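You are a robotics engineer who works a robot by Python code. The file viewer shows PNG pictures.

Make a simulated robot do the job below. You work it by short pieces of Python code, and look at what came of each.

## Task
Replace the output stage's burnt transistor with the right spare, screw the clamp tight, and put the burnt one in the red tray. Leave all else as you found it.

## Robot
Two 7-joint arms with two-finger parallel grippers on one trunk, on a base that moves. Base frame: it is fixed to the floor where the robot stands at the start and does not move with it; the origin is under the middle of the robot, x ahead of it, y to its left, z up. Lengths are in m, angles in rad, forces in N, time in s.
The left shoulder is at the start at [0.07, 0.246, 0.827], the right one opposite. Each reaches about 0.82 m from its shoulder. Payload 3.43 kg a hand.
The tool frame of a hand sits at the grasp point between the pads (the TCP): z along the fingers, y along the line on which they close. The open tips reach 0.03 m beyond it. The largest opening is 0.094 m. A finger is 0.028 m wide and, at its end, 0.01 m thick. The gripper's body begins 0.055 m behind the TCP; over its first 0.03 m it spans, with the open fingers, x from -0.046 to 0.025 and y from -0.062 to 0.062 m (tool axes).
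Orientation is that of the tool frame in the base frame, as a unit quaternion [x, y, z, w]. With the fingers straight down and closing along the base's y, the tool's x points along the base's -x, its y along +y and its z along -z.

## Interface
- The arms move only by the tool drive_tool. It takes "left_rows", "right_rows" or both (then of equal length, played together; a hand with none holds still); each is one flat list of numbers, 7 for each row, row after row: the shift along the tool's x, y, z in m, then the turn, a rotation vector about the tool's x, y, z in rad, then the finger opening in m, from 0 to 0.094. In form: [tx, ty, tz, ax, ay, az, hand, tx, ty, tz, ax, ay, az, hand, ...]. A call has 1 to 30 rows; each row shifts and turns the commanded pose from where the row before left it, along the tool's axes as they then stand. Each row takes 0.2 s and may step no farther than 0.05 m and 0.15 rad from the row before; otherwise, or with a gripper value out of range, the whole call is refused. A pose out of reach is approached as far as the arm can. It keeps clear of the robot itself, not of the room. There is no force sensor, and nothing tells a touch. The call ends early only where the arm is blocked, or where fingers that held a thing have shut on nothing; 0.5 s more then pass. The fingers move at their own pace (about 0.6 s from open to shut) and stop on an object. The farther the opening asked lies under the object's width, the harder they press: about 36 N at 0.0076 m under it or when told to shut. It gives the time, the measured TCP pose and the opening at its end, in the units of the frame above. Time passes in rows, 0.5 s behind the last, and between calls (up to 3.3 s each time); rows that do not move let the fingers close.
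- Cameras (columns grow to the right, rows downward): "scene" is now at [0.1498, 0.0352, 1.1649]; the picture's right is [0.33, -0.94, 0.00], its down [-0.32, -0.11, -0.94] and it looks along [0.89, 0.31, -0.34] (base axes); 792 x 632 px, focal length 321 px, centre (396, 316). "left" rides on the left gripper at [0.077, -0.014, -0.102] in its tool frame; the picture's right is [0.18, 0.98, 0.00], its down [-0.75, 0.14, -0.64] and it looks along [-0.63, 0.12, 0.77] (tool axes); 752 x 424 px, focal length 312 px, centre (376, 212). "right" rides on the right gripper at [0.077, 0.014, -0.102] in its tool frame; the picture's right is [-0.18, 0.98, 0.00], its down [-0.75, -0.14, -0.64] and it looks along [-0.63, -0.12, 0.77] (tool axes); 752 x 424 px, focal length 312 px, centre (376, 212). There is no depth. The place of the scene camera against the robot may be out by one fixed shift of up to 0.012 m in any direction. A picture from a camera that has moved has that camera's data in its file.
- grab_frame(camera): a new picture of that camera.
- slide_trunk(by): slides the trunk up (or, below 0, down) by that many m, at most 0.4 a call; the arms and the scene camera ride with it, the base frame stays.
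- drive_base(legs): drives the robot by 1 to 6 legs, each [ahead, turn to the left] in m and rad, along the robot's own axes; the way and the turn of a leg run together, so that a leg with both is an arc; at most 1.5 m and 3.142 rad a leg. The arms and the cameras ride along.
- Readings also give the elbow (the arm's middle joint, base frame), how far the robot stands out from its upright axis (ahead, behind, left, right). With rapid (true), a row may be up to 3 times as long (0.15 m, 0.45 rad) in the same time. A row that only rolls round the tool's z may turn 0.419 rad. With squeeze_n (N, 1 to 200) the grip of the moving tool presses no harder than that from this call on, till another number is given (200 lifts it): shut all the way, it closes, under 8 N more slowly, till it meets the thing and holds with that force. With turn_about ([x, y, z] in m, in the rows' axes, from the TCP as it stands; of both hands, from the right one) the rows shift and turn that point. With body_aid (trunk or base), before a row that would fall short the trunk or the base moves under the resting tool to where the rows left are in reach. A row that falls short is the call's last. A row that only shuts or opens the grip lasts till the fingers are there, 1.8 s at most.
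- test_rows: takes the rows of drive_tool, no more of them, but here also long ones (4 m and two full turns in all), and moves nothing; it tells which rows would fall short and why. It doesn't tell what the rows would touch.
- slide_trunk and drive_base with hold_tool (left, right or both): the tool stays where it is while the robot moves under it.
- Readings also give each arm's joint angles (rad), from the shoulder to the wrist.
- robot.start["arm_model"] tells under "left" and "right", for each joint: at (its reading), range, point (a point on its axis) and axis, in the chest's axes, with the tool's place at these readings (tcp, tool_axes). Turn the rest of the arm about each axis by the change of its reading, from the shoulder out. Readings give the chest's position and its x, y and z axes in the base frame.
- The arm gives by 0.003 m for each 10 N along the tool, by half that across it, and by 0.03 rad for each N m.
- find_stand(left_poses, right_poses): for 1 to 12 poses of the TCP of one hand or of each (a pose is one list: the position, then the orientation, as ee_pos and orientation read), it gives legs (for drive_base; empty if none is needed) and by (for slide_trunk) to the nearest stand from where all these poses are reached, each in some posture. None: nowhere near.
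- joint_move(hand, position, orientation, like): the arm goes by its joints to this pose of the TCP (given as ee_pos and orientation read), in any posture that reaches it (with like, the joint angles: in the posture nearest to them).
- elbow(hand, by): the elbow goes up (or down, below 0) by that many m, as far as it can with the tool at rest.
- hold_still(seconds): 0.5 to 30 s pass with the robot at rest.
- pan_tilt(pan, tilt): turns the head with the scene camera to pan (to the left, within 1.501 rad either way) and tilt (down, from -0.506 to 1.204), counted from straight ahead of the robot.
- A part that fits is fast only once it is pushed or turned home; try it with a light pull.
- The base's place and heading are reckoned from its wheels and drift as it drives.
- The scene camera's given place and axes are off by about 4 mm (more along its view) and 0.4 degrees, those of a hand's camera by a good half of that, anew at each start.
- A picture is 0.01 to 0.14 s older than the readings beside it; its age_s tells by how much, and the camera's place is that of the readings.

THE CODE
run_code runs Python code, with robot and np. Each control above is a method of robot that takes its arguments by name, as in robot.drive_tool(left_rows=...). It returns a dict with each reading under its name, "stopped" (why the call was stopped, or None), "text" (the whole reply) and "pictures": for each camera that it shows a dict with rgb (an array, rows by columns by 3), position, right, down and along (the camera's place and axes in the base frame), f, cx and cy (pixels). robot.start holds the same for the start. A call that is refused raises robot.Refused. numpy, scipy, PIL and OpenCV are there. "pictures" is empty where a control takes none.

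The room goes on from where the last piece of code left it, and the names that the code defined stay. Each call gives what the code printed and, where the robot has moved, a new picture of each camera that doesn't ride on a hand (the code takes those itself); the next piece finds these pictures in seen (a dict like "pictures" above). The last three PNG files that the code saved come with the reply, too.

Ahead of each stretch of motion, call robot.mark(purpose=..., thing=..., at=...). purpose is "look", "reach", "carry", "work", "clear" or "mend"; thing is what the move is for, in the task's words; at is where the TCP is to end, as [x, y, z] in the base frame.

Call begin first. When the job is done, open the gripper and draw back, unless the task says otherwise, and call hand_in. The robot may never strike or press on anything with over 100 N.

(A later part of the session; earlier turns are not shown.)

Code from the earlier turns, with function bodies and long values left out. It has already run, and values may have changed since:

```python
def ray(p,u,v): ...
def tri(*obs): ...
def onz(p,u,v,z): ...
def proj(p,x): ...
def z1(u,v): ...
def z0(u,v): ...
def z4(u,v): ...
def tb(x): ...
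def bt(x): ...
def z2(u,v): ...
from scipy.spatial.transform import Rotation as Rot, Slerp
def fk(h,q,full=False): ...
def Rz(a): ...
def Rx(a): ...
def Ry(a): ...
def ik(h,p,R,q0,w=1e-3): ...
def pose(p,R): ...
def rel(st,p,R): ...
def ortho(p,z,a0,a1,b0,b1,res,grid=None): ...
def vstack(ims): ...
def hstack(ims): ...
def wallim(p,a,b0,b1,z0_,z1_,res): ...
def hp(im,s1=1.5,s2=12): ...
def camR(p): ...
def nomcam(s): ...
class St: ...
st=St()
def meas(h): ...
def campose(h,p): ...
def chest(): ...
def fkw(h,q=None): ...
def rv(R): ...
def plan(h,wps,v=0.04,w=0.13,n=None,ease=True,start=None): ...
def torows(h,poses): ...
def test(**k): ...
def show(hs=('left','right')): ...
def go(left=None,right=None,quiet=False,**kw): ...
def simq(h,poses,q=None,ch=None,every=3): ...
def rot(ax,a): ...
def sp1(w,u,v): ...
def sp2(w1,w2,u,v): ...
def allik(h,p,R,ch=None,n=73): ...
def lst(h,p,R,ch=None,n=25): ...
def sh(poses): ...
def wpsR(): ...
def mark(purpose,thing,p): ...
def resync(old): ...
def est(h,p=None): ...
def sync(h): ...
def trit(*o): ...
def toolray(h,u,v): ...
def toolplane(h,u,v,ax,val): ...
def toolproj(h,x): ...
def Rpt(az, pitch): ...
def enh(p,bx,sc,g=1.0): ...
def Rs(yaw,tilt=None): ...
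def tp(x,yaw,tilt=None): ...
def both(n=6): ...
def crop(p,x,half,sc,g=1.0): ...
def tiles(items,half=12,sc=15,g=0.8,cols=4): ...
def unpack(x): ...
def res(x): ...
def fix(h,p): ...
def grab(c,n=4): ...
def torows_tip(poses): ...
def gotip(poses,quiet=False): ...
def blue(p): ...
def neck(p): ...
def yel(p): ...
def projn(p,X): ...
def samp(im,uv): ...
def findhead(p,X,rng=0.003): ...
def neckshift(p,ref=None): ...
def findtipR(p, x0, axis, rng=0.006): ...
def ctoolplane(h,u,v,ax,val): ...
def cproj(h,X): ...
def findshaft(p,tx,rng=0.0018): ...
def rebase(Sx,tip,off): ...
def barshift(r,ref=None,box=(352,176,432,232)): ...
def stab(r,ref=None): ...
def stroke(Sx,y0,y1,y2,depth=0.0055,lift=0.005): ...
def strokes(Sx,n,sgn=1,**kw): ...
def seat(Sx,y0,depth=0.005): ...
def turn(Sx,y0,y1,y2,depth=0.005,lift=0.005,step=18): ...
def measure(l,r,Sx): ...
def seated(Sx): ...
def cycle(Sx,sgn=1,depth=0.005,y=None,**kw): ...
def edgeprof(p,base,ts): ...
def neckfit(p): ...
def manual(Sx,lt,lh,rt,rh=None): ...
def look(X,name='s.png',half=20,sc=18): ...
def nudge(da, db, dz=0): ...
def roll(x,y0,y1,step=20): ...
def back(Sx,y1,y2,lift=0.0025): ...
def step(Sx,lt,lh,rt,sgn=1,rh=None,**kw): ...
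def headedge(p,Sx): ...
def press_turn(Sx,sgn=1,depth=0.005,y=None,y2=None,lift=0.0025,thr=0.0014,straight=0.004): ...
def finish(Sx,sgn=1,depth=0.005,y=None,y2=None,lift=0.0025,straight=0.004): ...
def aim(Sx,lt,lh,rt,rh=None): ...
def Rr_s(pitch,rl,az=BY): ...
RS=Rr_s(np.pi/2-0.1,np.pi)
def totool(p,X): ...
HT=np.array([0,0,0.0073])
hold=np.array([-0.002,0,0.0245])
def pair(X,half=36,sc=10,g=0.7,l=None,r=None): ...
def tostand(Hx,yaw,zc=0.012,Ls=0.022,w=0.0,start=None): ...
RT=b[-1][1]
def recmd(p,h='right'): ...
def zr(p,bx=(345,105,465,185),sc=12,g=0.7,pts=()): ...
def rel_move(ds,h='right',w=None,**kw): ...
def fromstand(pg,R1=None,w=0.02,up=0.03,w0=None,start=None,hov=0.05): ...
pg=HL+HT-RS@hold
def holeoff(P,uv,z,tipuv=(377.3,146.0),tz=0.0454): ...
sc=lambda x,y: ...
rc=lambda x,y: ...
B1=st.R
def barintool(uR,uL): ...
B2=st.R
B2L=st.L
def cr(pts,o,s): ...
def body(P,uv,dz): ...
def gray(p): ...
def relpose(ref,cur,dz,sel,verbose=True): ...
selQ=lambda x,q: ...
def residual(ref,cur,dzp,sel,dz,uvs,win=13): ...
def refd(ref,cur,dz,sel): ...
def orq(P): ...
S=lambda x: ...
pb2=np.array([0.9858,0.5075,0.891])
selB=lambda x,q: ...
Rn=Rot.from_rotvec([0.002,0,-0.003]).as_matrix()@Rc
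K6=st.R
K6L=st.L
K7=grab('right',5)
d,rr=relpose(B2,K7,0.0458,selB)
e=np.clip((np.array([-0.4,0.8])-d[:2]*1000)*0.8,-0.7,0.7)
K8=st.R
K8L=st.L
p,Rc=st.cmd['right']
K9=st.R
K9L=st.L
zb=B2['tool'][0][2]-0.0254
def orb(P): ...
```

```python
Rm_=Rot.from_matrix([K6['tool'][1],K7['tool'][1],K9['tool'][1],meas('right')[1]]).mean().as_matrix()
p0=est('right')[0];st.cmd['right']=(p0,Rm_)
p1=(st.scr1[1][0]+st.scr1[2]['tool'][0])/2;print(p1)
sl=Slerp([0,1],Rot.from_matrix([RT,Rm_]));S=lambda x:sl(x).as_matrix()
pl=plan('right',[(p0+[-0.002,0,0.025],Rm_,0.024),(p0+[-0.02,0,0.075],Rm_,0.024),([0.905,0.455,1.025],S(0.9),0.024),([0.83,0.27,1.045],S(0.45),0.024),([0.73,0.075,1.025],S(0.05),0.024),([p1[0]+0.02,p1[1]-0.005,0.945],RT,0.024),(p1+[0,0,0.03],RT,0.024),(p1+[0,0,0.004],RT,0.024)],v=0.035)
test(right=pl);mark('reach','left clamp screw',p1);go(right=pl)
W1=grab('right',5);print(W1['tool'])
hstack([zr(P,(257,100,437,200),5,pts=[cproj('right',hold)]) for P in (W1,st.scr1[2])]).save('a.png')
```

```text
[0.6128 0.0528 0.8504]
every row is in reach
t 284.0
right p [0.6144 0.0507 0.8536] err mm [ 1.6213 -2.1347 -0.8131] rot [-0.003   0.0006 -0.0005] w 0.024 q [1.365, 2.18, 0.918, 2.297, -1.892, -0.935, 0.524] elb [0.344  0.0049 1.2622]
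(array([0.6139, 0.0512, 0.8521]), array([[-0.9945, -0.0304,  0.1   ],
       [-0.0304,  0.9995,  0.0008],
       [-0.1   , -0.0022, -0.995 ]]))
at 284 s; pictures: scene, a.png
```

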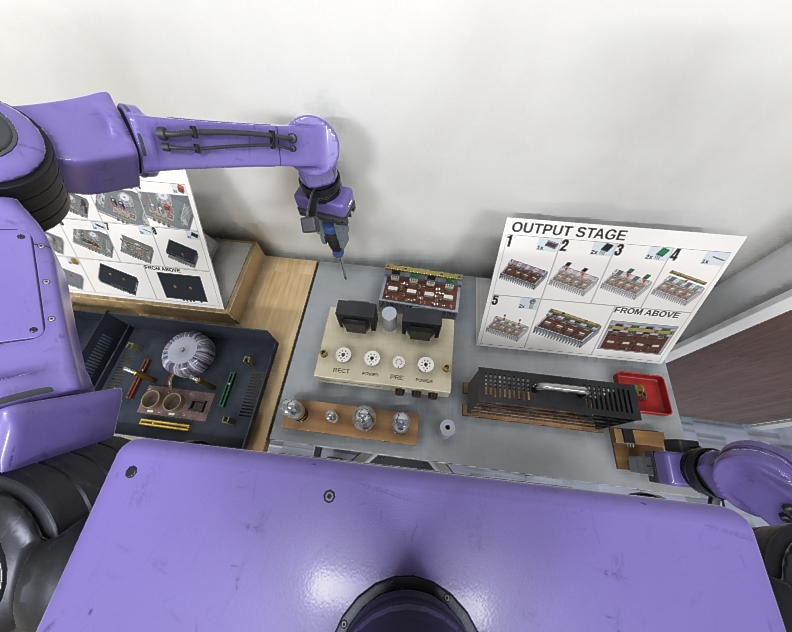

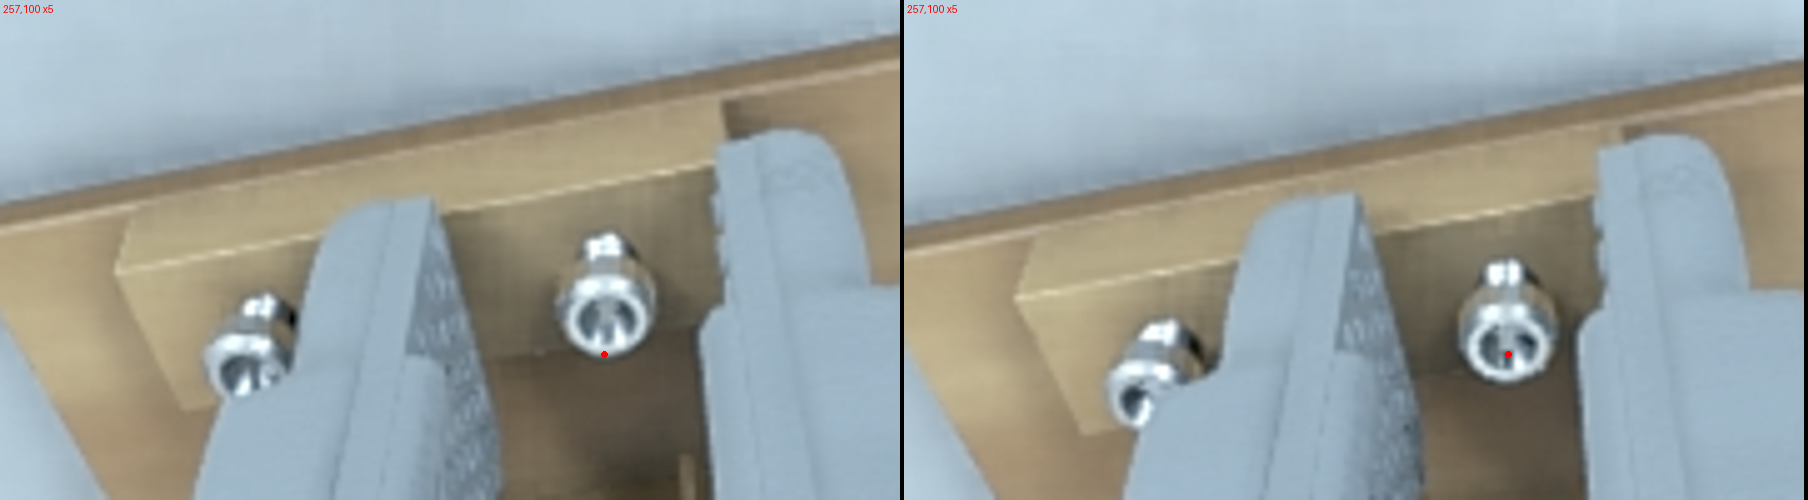

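```python
p,Rc=st.cmd['right'];p=p+np.array([-1.2,0.2,-2.7])/1000
go(right=[(p,Rc,0.018),(p,Rc,0.0)],squeeze_n=15)
W2=grab('right',3)
mark('carry','left clamp screw',pg)
rel_move([(0,0,3),(0,0,9),(0,0,20)])
W3=grab('right',4)
hstack([zr(P,(337,110,417,190),7,pts=[(377.3,146)]) for P in (W2,W3,st.outL[1])]).save('a.png')
```

```text
t 285.2
right p [0.614 0.052 0.85 ] err mm [ 2.4173 -0.9943 -1.7131] rot [-0.003   0.0006 -0.0005] w 0.0081 q [1.367, 2.176, 0.908, 2.295, -1.902, -0.929, 0.529] elb [0.3478 0.0082 1.2623]
t 286.4
right p [0.6138 0.0529 0.8713] err mm [ 2.1575 -0.1326 -0.4131] rot [-0.003   0.0006 -0.0005] w 0.0081 q [1.339, 2.231, 0.983, 2.346, -1.836, -0.977, 0.503] elb [0.3332 0.0129 1.2675]
at 286 s; pictures: scene, a.png
```

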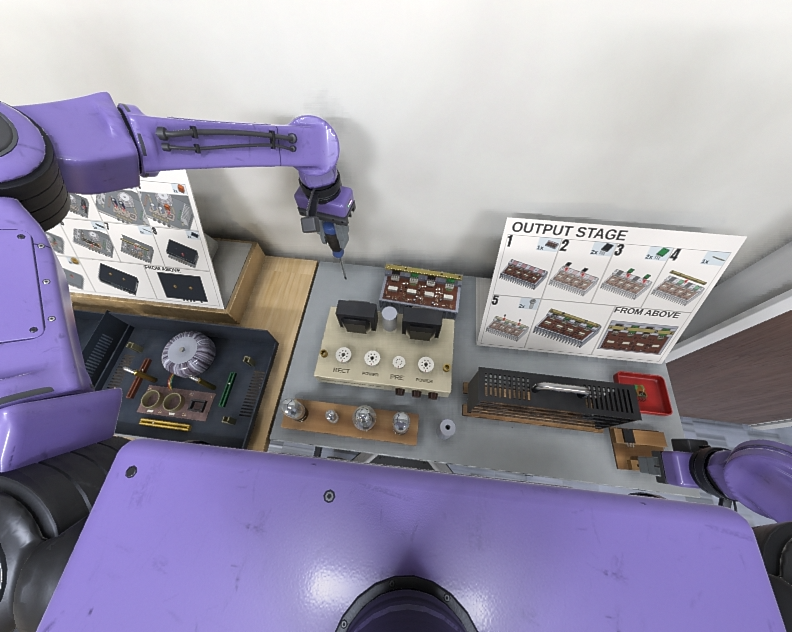

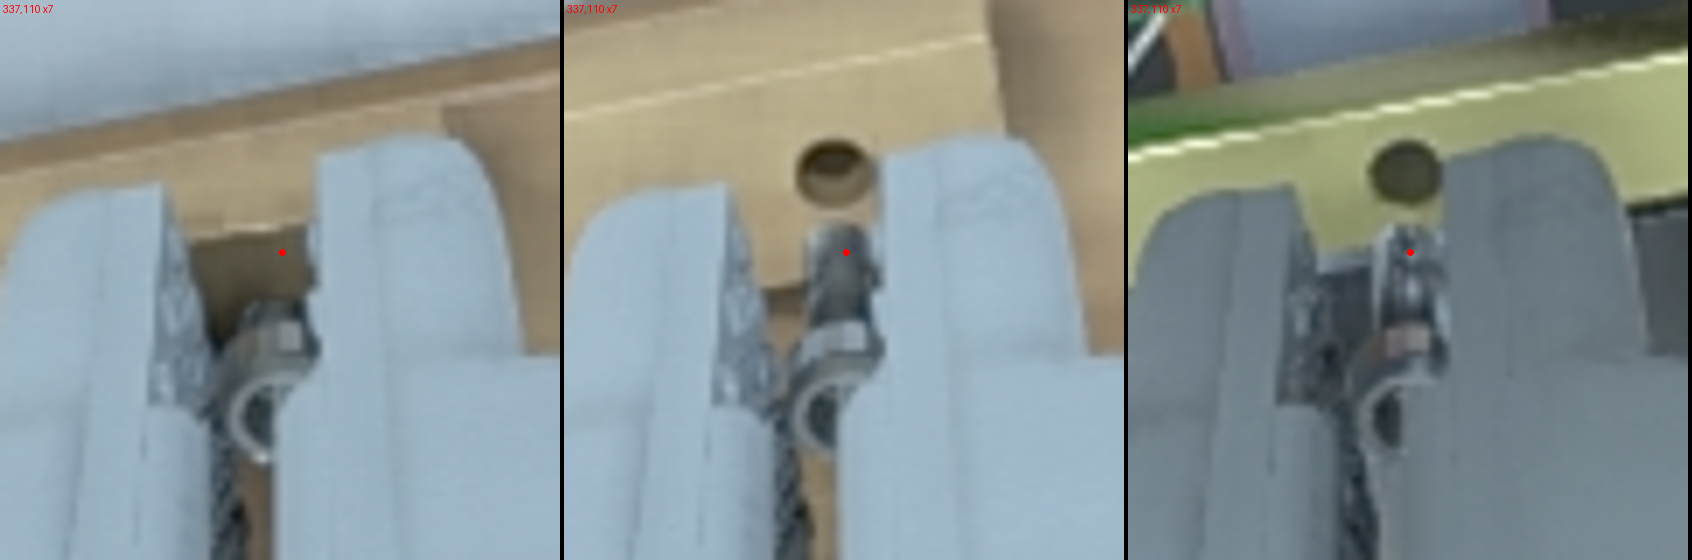

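```python
def tobar(pics,pe,R1):
    Rm_=Rot.from_matrix([P['tool'][1] for P in pics]+[meas('right')[1]]).mean().as_matrix()
    p0=est('right')[0];st.cmd['right']=(p0,Rm_);Rm=Slerp([0,1],Rot.from_matrix([Rm_,R1]))(0.5).as_matrix()
    return plan('right',[([p0[0]+0.02,min(p0[1],0.048),0.945],Rm_,0),([0.73,0.075,1.025],Rm_,0),([0.83,0.27,1.045],Rm,0),([0.912,0.435,1.025],R1,0),(pe+[-0.008,-0.003,0.04],R1,0),(pe,R1,0)],v=0.035)
GL=st.gL[1];pgl=(st.gL[0][0]+GL['tool'][0])/2;print(pgl)
go(right=tobar((W1,W2,W3),pgl+[0,0,0.021],RS))
both(5);W4=st.R
relpose(GL,st.outL[1],0.0523,selQ);relpose(GL,W4,0.0523,selQ)
hstack([zr(W4,(337,105,417,185),9,pts=[(376.6,145.7)]),zr(st.L,(130,80,210,160),9)]).save('a.png')
```

```text
[0.9876 0.5522 0.8963]
t 291.7
right p [0.9866 0.5526 0.9195] err mm [-0.9739  0.4757  2.2001] rot [-0.0003  0.0003  0.0004] w 0.0081 q [1.236, 0.005, 1.674, 0.979, -1.477, -1.7, 1.583] elb [0.7611 0.2918 1.1555]
n 204 med err 0.22 cur-ref mm [-1.17  0.19 24.41] rot [ 0.0003  0.0005 -0.0009]
n 205 med err 0.19 cur-ref mm [-0.95  0.39 23.67] rot [-0.0015  0.0069 -0.0031]
at 292 s; pictures: scene, a.png
```

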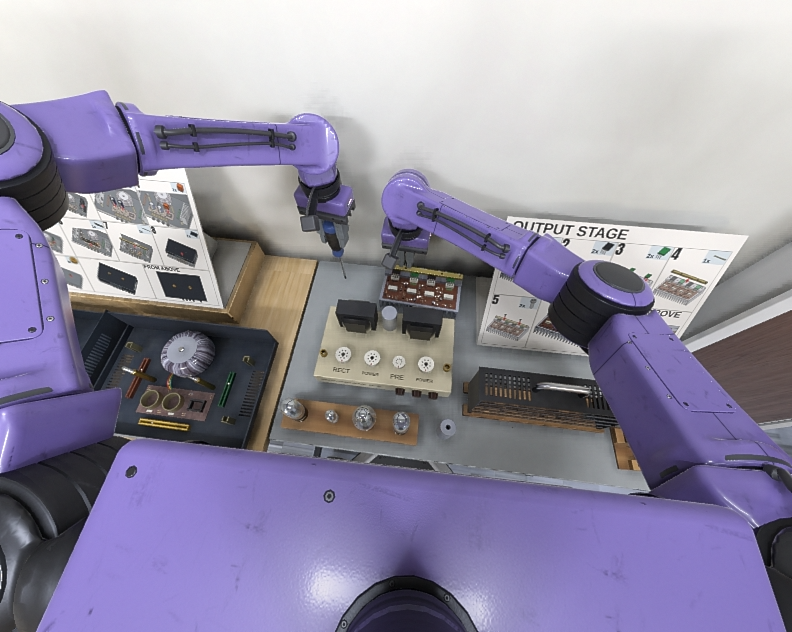

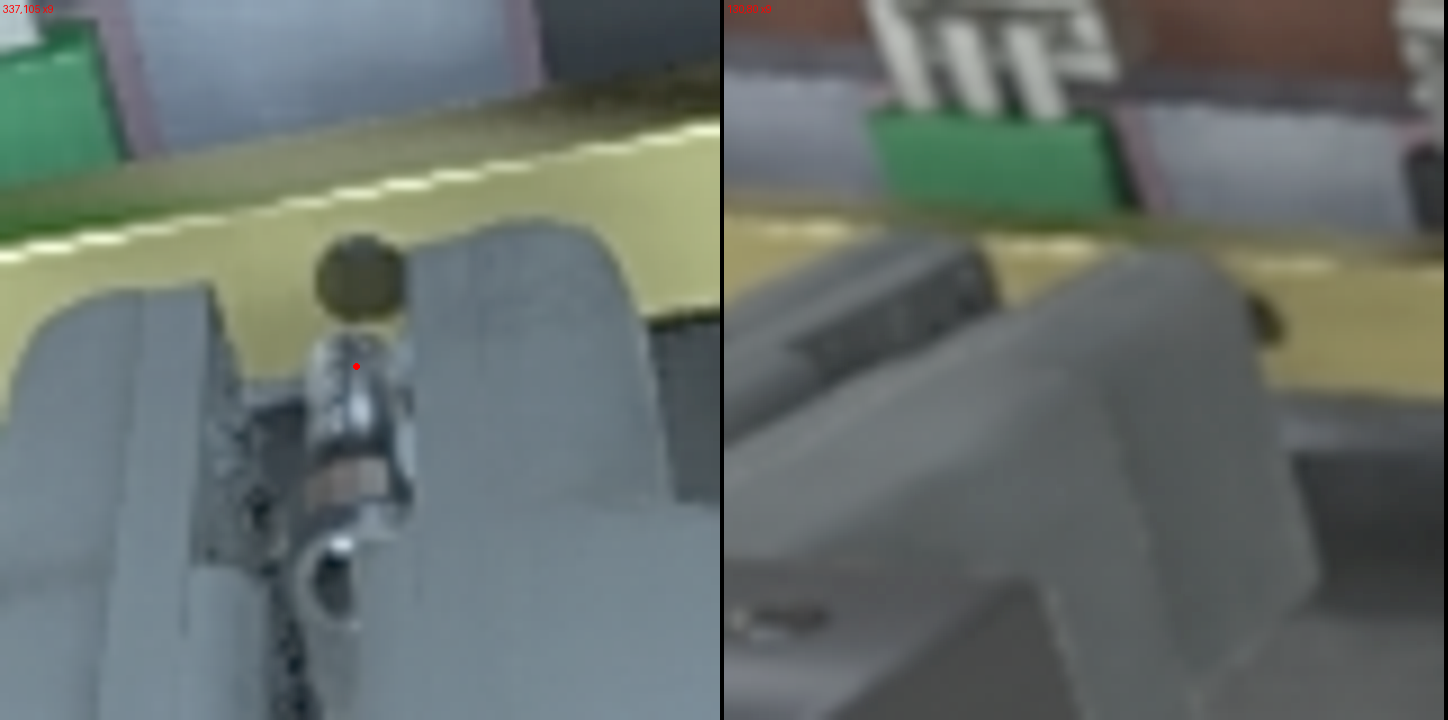

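```python
zbar=GL['tool'][0][2]-0.0318
Q=refd(GL,W4,0.0523,selQ);d=holeoff(Q,(377.2,135.9),zbar,(376.6,145.7))*1000
XL=tb(onz(Q,377.2,135.9,zbar))
def tipoff(P,X,tipuv):
    t,R=refd(GL,P,0.0523,selQ)['tool'];d=(X-(t+R@ctoolplane('right',*tipuv,2,0.0454)))*1000;print('hole-tip mm',d.round(2));return d
print('in ref:',end=' ');tipoff(GL,XL,(377.2,145.8))
rel_move([(d[0],d[1],d[2]*0.5),(d[0],d[1],d[2]+1.8)])
W5=grab('right',5);d=tipoff(W5,XL,(376.6,145.7))
zr(W5,(337,105,417,185),9,pts=[(376.6,145.7)]).save('a.png')
```

```text
hole [0.9923 0.5528 0.8646] tip [0.9914 0.5525 0.8749] d mm [  0.8469   0.3153 -10.3238]
in ref: hole-tip mm [-0.54  0.35 13.3 ]
t 292.4
right p [0.9878 0.552  0.9101] err mm [-0.5747 -0.5084  1.3239] rot [ 0.0019 -0.0014  0.0006] w 0.0081 q [1.225, -0.003, 1.662, 0.955, -1.491, -1.669, 1.559] elb [0.7607 0.2944 1.1524]
hole-tip mm [-0.49  0.58 -0.65]
at 292 s; pictures: scene, a.png
```

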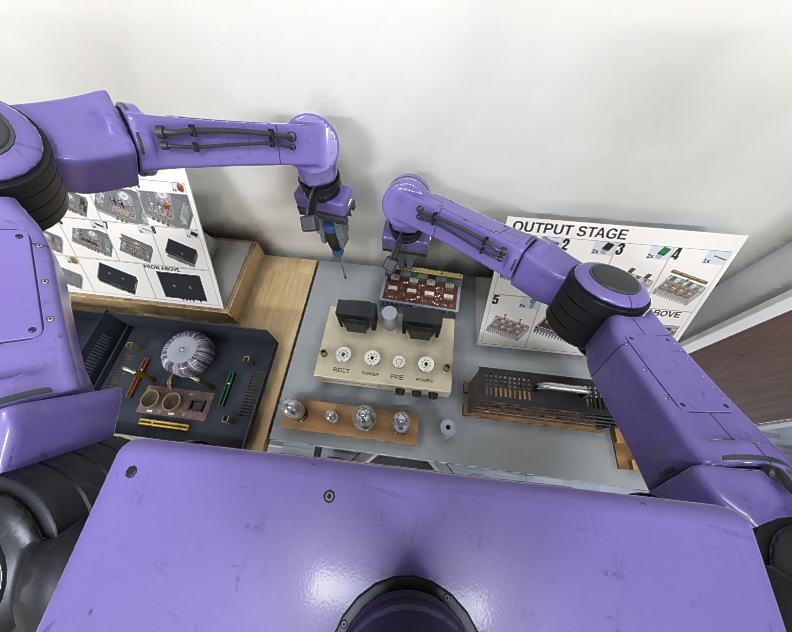

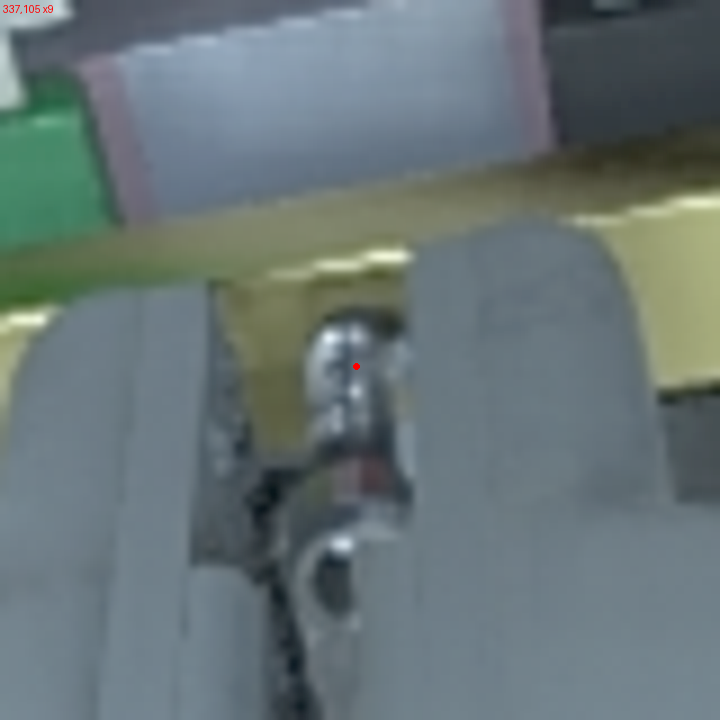

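```python
rel_move([(-0.45,0.45,0),(-0.5,0.5,-3.2)])
W6=grab('right',5);d=tipoff(W6,XL,(376.6,145.7))
zr(W6,(337,105,417,185),9,pts=[(376.6,145.7)]).save('a.png')
```

```text
t 293.0
right p [0.987  0.5523 0.9086] err mm [-0.9181 -0.636   3.0239] rot [ 0.0042 -0.0052  0.0027] w 0.0081 q [1.223, -0.002, 1.658, 0.96, -1.494, -1.663, 1.562] elb [0.7609 0.2919 1.1511]
hole-tip mm [0.71 0.05 0.42]
at 293 s; pictures: scene, a.png
```

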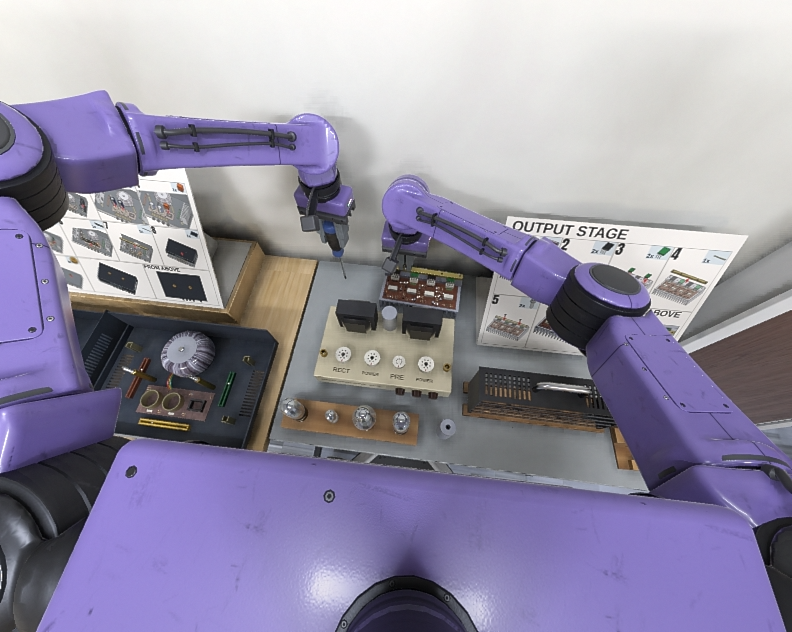

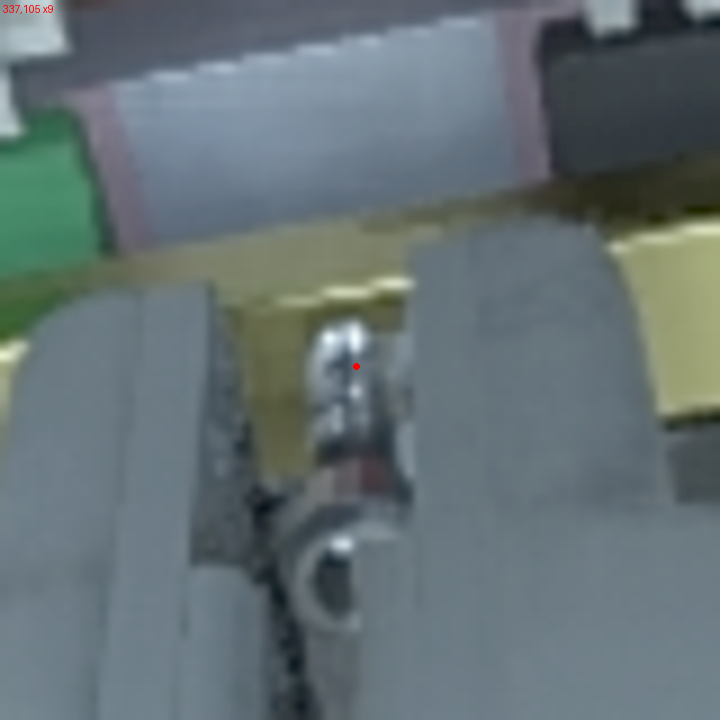

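```python
rel_move([(0.8,0,1.6),(0.9,0,-1)])
W7=grab('right',5);d=tipoff(W7,XL,(376.6,145.3))
zr(W7,(337,105,417,185),9,pts=[(376.6,145.3)]).save('a.png')
```

```text
t 293.7
right p [0.9874 0.5544 0.9091] err mm [-1.3801  1.376   4.5239] rot [ 0.0023 -0.0054  0.0006] w 0.0081 q [1.225, -0.007, 1.656, 0.948, -1.492, -1.66, 1.555] elb [0.7557 0.2937 1.1482]
hole-tip mm [ 0.22 -0.15  0.82]
at 294 s; pictures: scene, a.png
```

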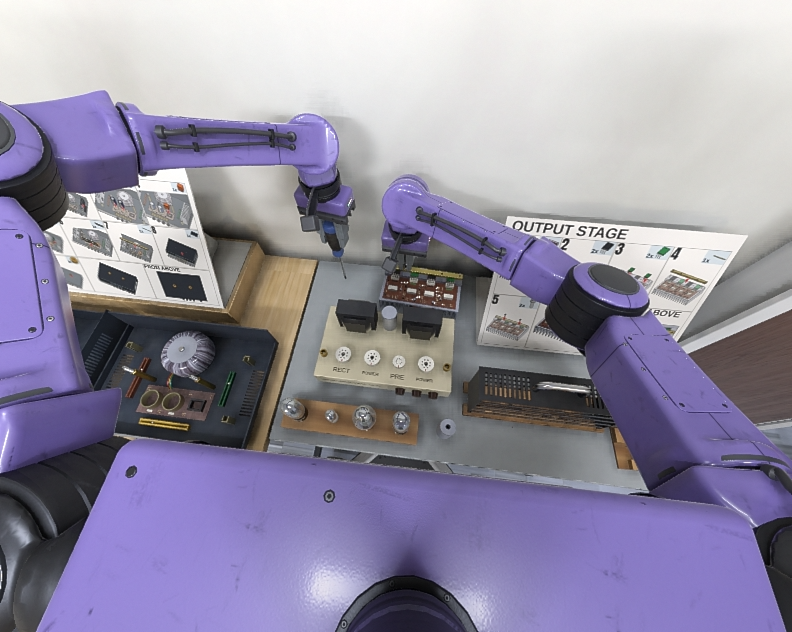

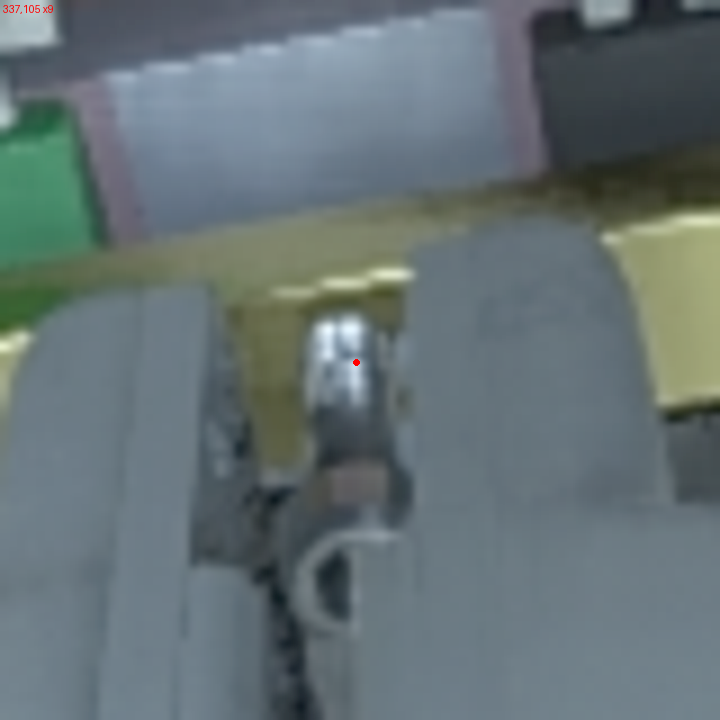

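```python
mark('mend','left clamp screw',pg)
rel_move([(0.3,0,4.8)])
W8=grab('right',6);d=tipoff(W8,XL,(376.6,145.3))
Q=refd(GL,W8,0.0523,selQ)
ring=lambda Q,X,r:[proj(Q,bt(X+r*np.array([np.cos(a),np.sin(a),0]))) for a in np.arange(0,6.28,0.523)]
hstack([zr(W8,(357,125,397,180),16,g=0.8,pts=ring(Q,XL,0.0029)),zr(W8,(357,125,397,180),16,g=0.8),zr(W4,(357,125,397,180),16,g=0.8)]).save('a.png')
```

```text
t 294.4
right p [0.9899 0.5532 0.9111] err mm [0.7543 0.2298 1.7239] rot [ 0.002  -0.0034  0.0025] w 0.0081 q [1.23, -0.005, 1.655, 0.953, -1.485, -1.665, 1.56] elb [0.76   0.2961 1.1551]
hole-tip mm [-0.26 -0.4  -0.61]
at 294 s; pictures: scene, a.png
```

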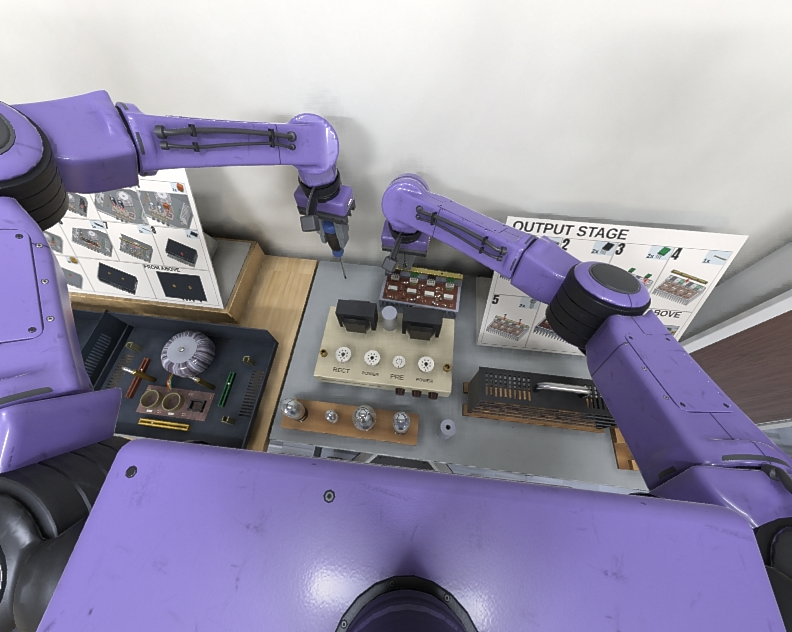

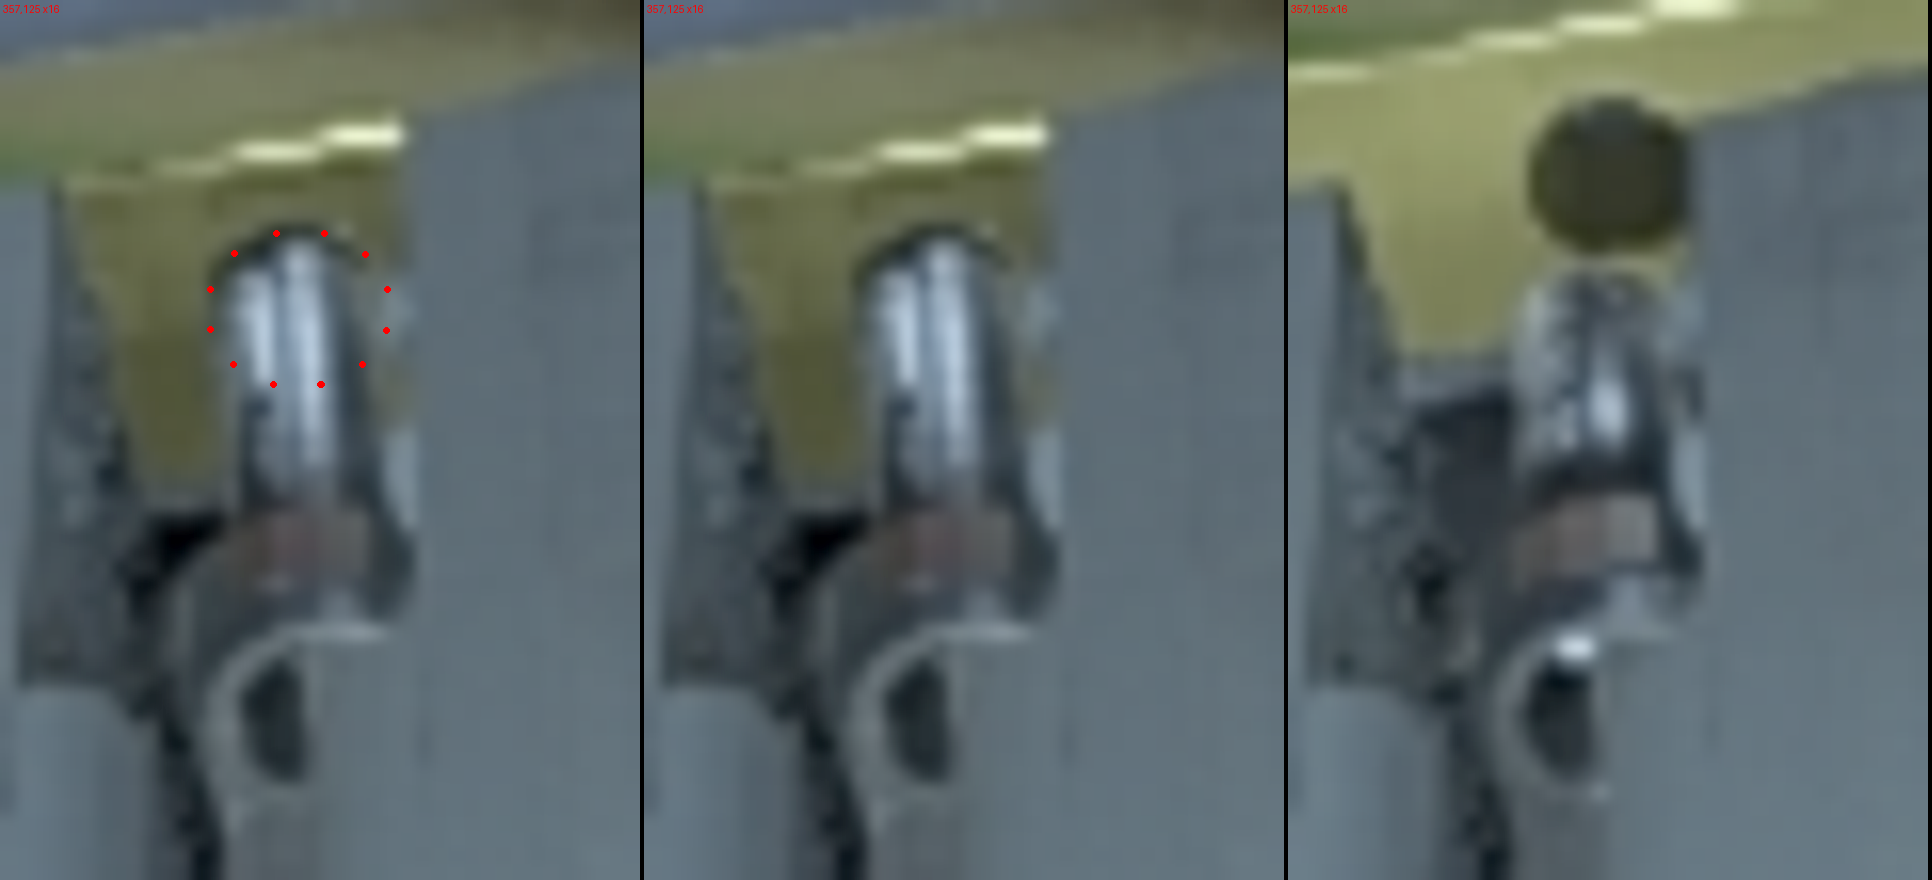

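```python
mark('carry','left clamp screw',pg)
tipL=(375.7,144.3)
rel_move([(0.45,0,-0.8),(0.45,0,-3.8)])
W9=grab('right',6);d=tipoff(W9,XL,tipL)
hstack([zr(W9,(357,125,397,180),14,g=0.8),zr(W8,(357,125,397,180),14,g=0.8)]).save('a.png')
```

```text
t 295.1
right p [0.9872 0.5533 0.9067] err mm [-2.3202  0.2743  1.1239] rot [ 0.002  -0.0034  0.0025] w 0.0081 q [1.227, -0.012, 1.649, 0.941, -1.489, -1.653, 1.552] elb [0.7613 0.2945 1.1535]
hole-tip mm [ 0.1  -0.75  2.51]
at 295 s; pictures: scene, a.png
```

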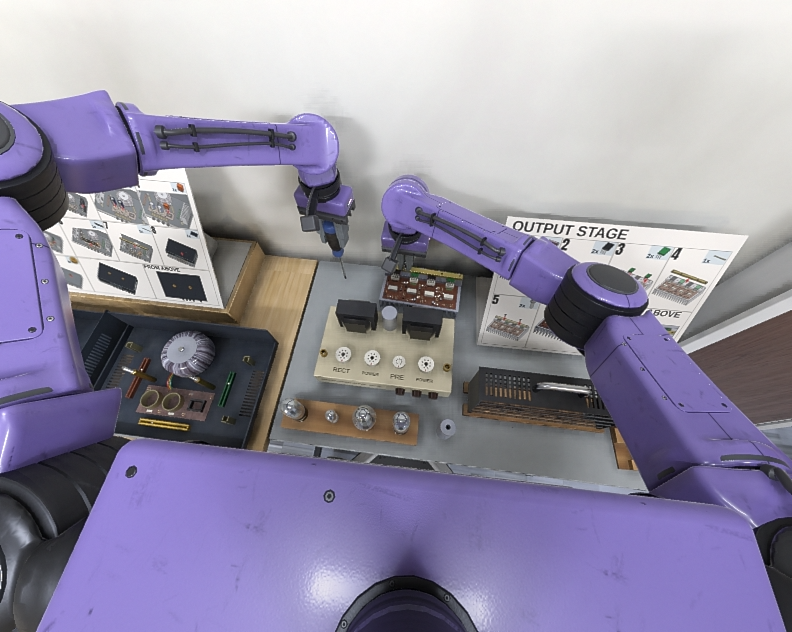

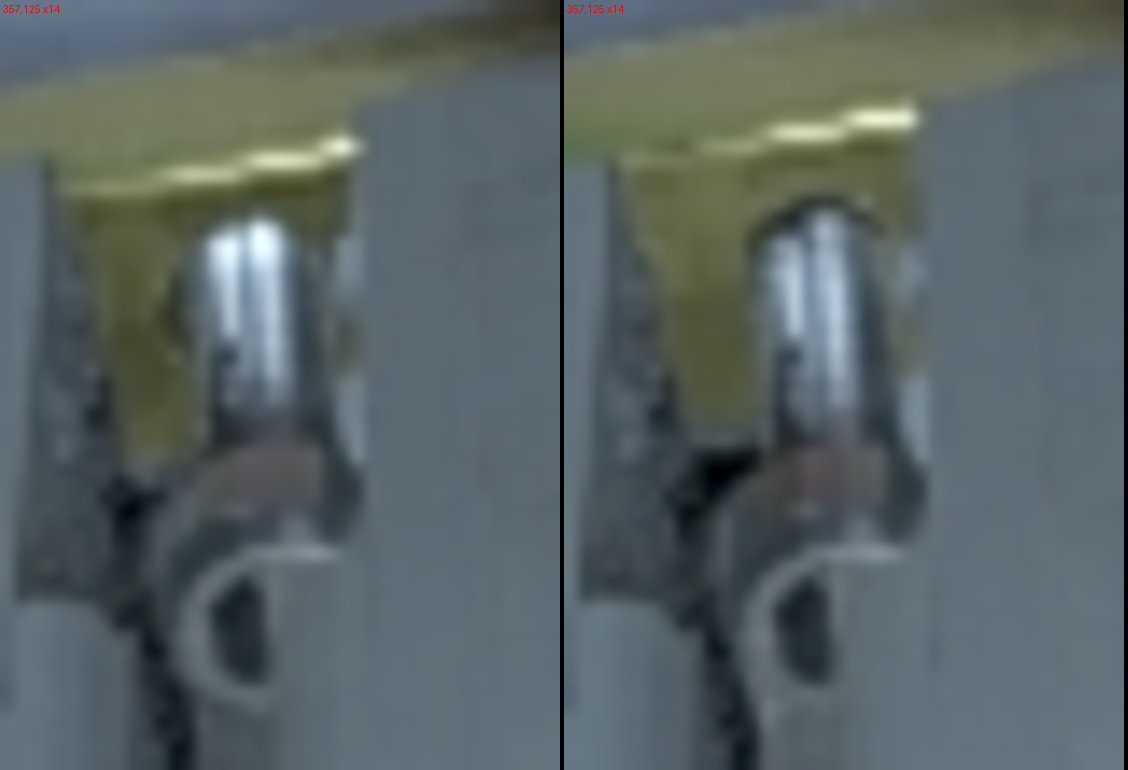

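```python
rel_move([(0.6,-0.5,-0.5),(0.6,-0.5,-4)])
W10=grab('right',6);d=tipoff(W10,XL,tipL);relpose(GL,W10,0.0523,selQ)
hstack([zr(W10,(357,125,397,180),14,g=0.8),zr(GL,(357,125,397,180),14,g=0.8)]).save('a.png')
```

```text
t 295.9
right p [0.9879 0.5516 0.9035] err mm [-2.2093 -0.8914  1.9239] rot [ 0.002  -0.0034  0.0025] w 0.0081 q [1.223, -0.012, 1.646, 0.934, -1.494, -1.644, 1.543] elb [0.7613 0.2966 1.1506]
hole-tip mm [-0.43  0.8   6.16]
n 207 med err 0.18 cur-ref mm [1.15 0.05 7.27] rot [ 0.0008  0.0058 -0.0021]
at 296 s; pictures: scene, a.png
```

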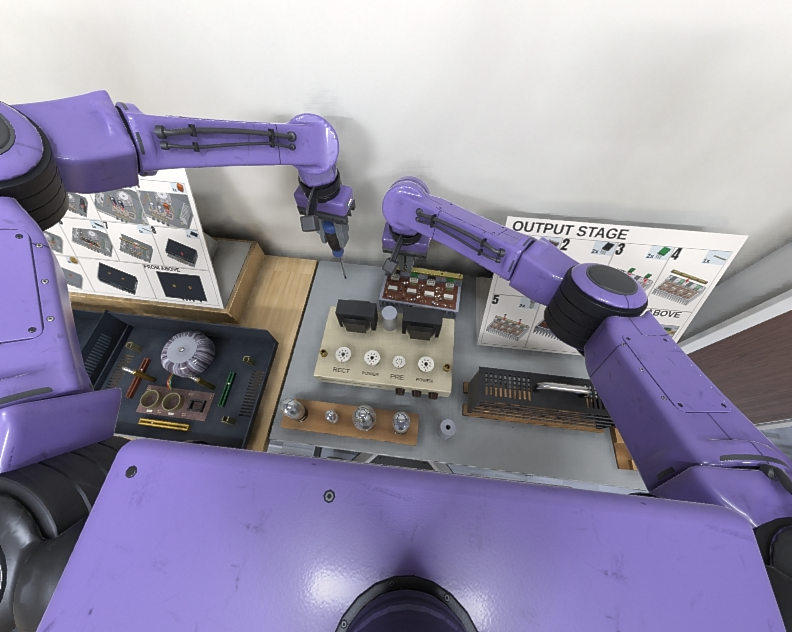

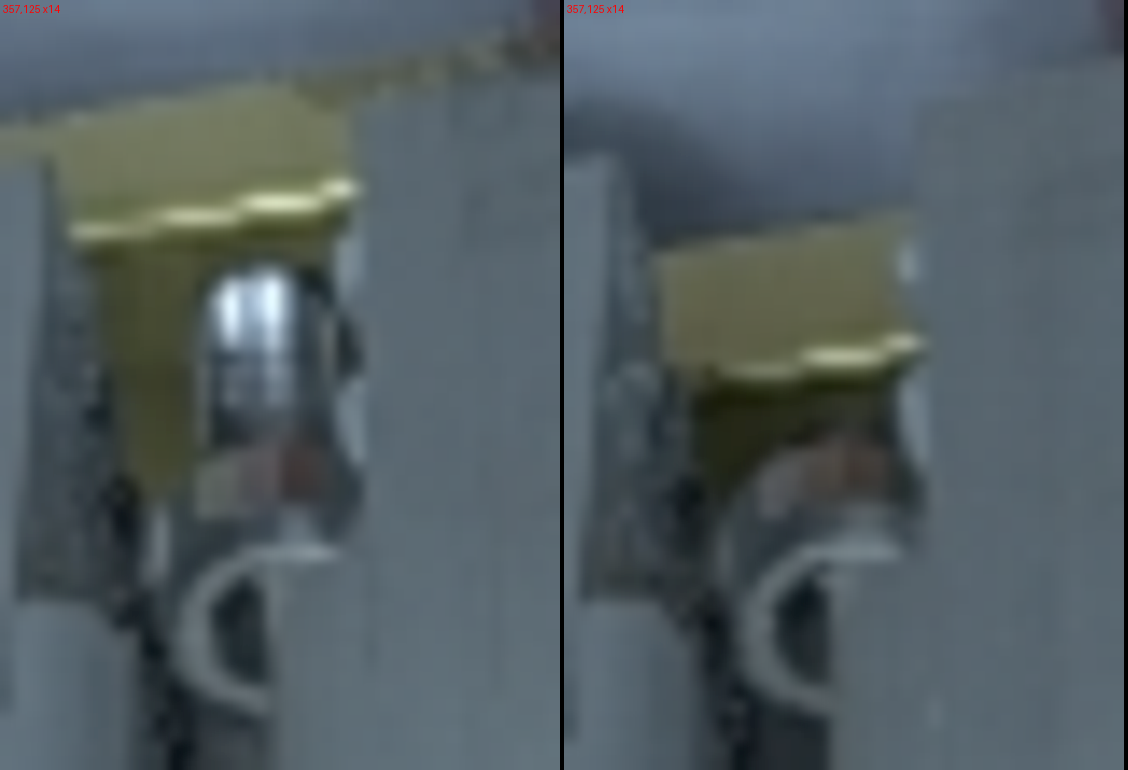

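```python
rel_move([(0,0.25,-3),(-0.1,0.25,-6),(-0.4,0.25,-8.3)])
W11=grab('right',6);d=tipoff(W11,XL,tipL);relpose(GL,W11,0.0523,selQ)
hstack([zr(W11,(357,125,397,180),14,g=0.8),zr(GL,(357,125,397,180),14,g=0.8)]).save('a.png')
```

```text
t 296.7
right p [0.9882 0.5532 0.8951] err mm [-1.572   0.4968  1.8239] rot [ 0.002  -0.0034  0.0025] w 0.0081 q [1.215, -0.019, 1.635, 0.915, -1.503, -1.621, 1.529] elb [0.7595 0.2992 1.1489]
hole-tip mm [-0.51  1.07 14.09]
n 207 med err 0.16 cur-ref mm [ 1.23 -0.21 -0.66] rot [ 0.0007  0.0059 -0.0032]
at 297 s; pictures: scene, a.png
```

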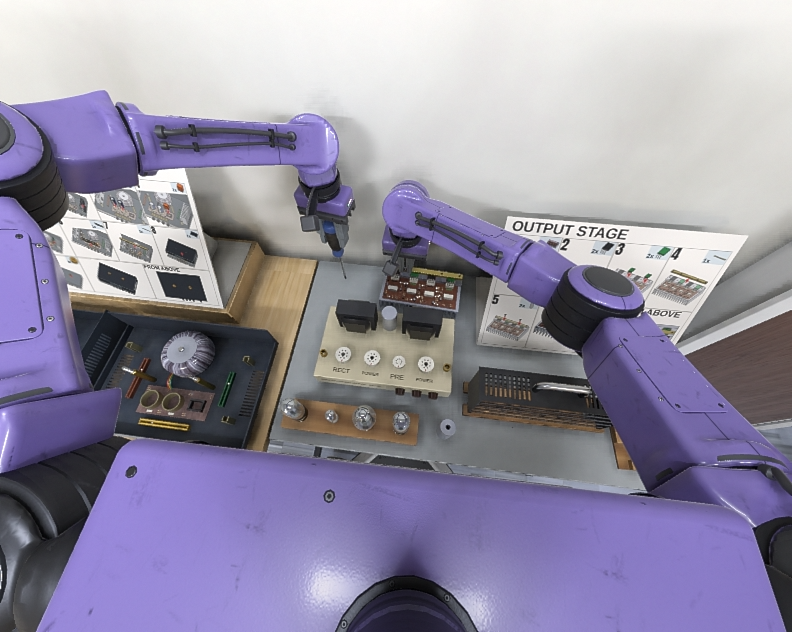

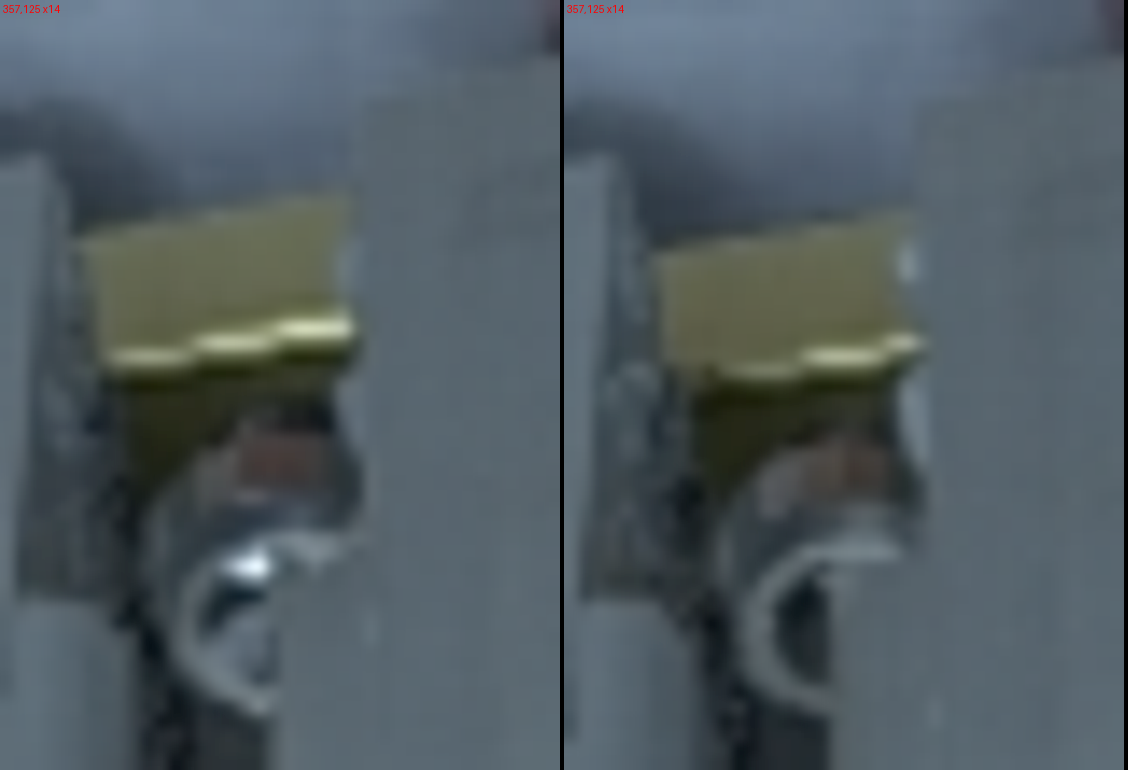

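```python
mark('clear','left clamp screw',st.cmd['right'][0])
rel_move([(0,0,0.3)],w=0.02)
W12=grab('right',6);relpose(GL,W12,0.0523,selQ)
Q=refd(GL,W12,0.0523,selQ)
zr(W12,(337,120,417,200),9,pts=ring(Q,XL+HT,0.004)+[proj(Q,bt(XL+HT))]).save('a.png')
```

```text
t 297.2
right p [0.9887 0.552  0.895 ] err mm [-1.101  -0.7191  1.4239] rot [ 0.002  -0.0034  0.0025] w 0.0199 q [1.215, -0.023, 1.634, 0.911, -1.503, -1.62, 1.527] elb [0.7592 0.2994 1.1473]
n 207 med err 0.13 cur-ref mm [ 0.98  0.46 -0.63] rot [-0.0002  0.0038 -0.0028]
at 297 s; pictures: scene, a.png
```

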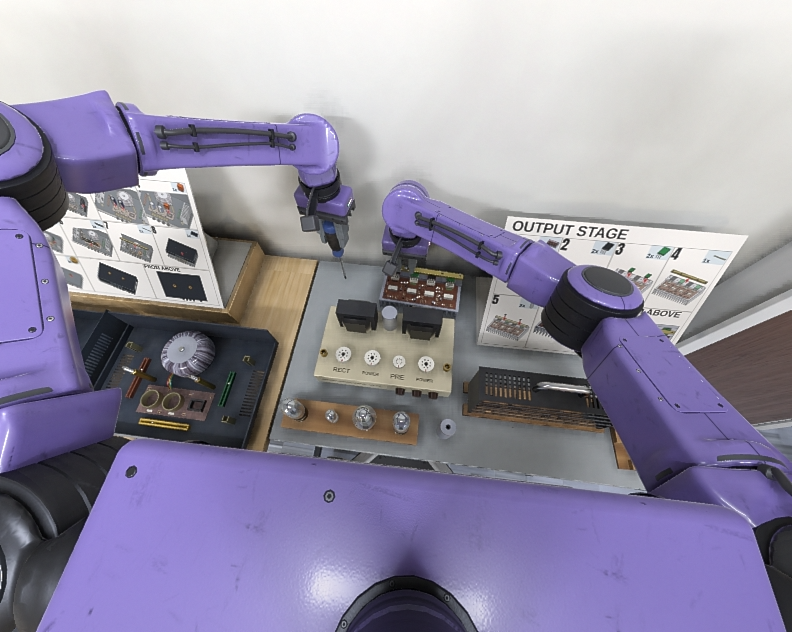

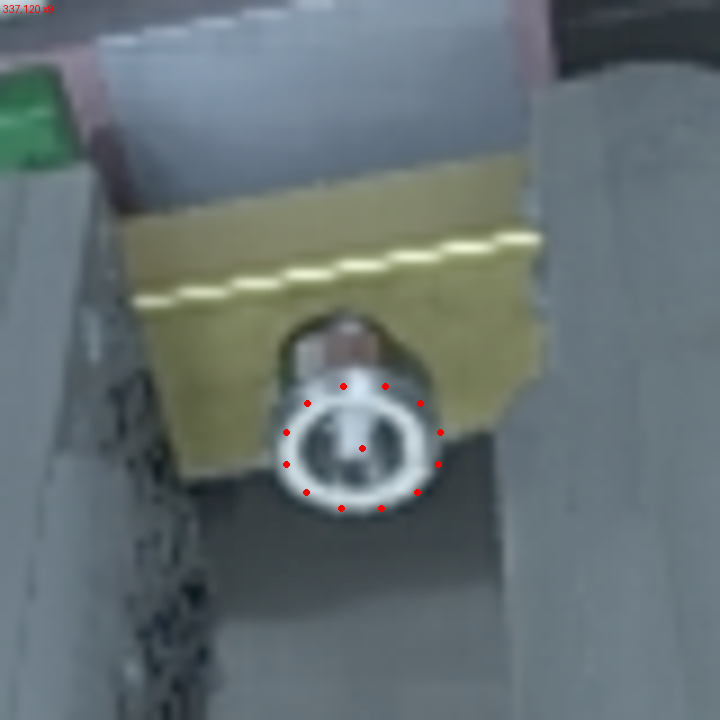

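```python
Rm_=Rot.from_matrix([W10['tool'][1],W11['tool'][1],W12['tool'][1],meas('right')[1]]).mean().as_matrix()
p0=est('right')[0];st.cmd['right']=(p0,Rm_)
p2=(st.scr2[1][0]+st.scr2[2]['tool'][0])/2;print(p2)
sl=Slerp([0,1],Rot.from_matrix([RT,Rm_]));S=lambda x:sl(x).as_matrix()
pl=plan('right',[(p0+[-0.001,0,0.022],Rm_,0.02),(p0+[-0.015,-0.015,0.07],Rm_,0.022),([0.91,0.44,1.025],Rm_,0.024),([0.83,0.27,1.045],S(0.5),0.024),([0.73,0.075,1.025],RT,0.024),([p2[0]+0.02,p2[1],0.94],RT,0.024),(p2+[0,0,0.03],RT,0.024),(p2+[0,0,0.004],RT,0.024)],v=0.035)
mark('reach','right clamp screw',p2);go(right=pl)
Z1=grab('right',5);print(Z1['tool'])
hstack([zr(P,(317,100,477,200),5,pts=[cproj('right',hold)]) for P in (Z1,st.scr2[2])]).save('a.png')
```

```text
[0.6116 0.0186 0.8519]
t 303.0
right p [0.6087 0.0194 0.8532] err mm [-2.9439  0.8294 -2.7329] rot [ 0.0037 -0.0023 -0.0041] w 0.0232 q [1.335, 2.208, 0.97, 2.225, -1.777, -0.897, 0.368] elb [0.3382 0.0084 1.2671]
(array([0.6091, 0.0208, 0.8545]), array([[-0.9946, -0.0248,  0.1004],
       [-0.0243,  0.9997,  0.0061],
       [-0.1005,  0.0036, -0.9949]]))
at 303 s; pictures: scene, a.png
```

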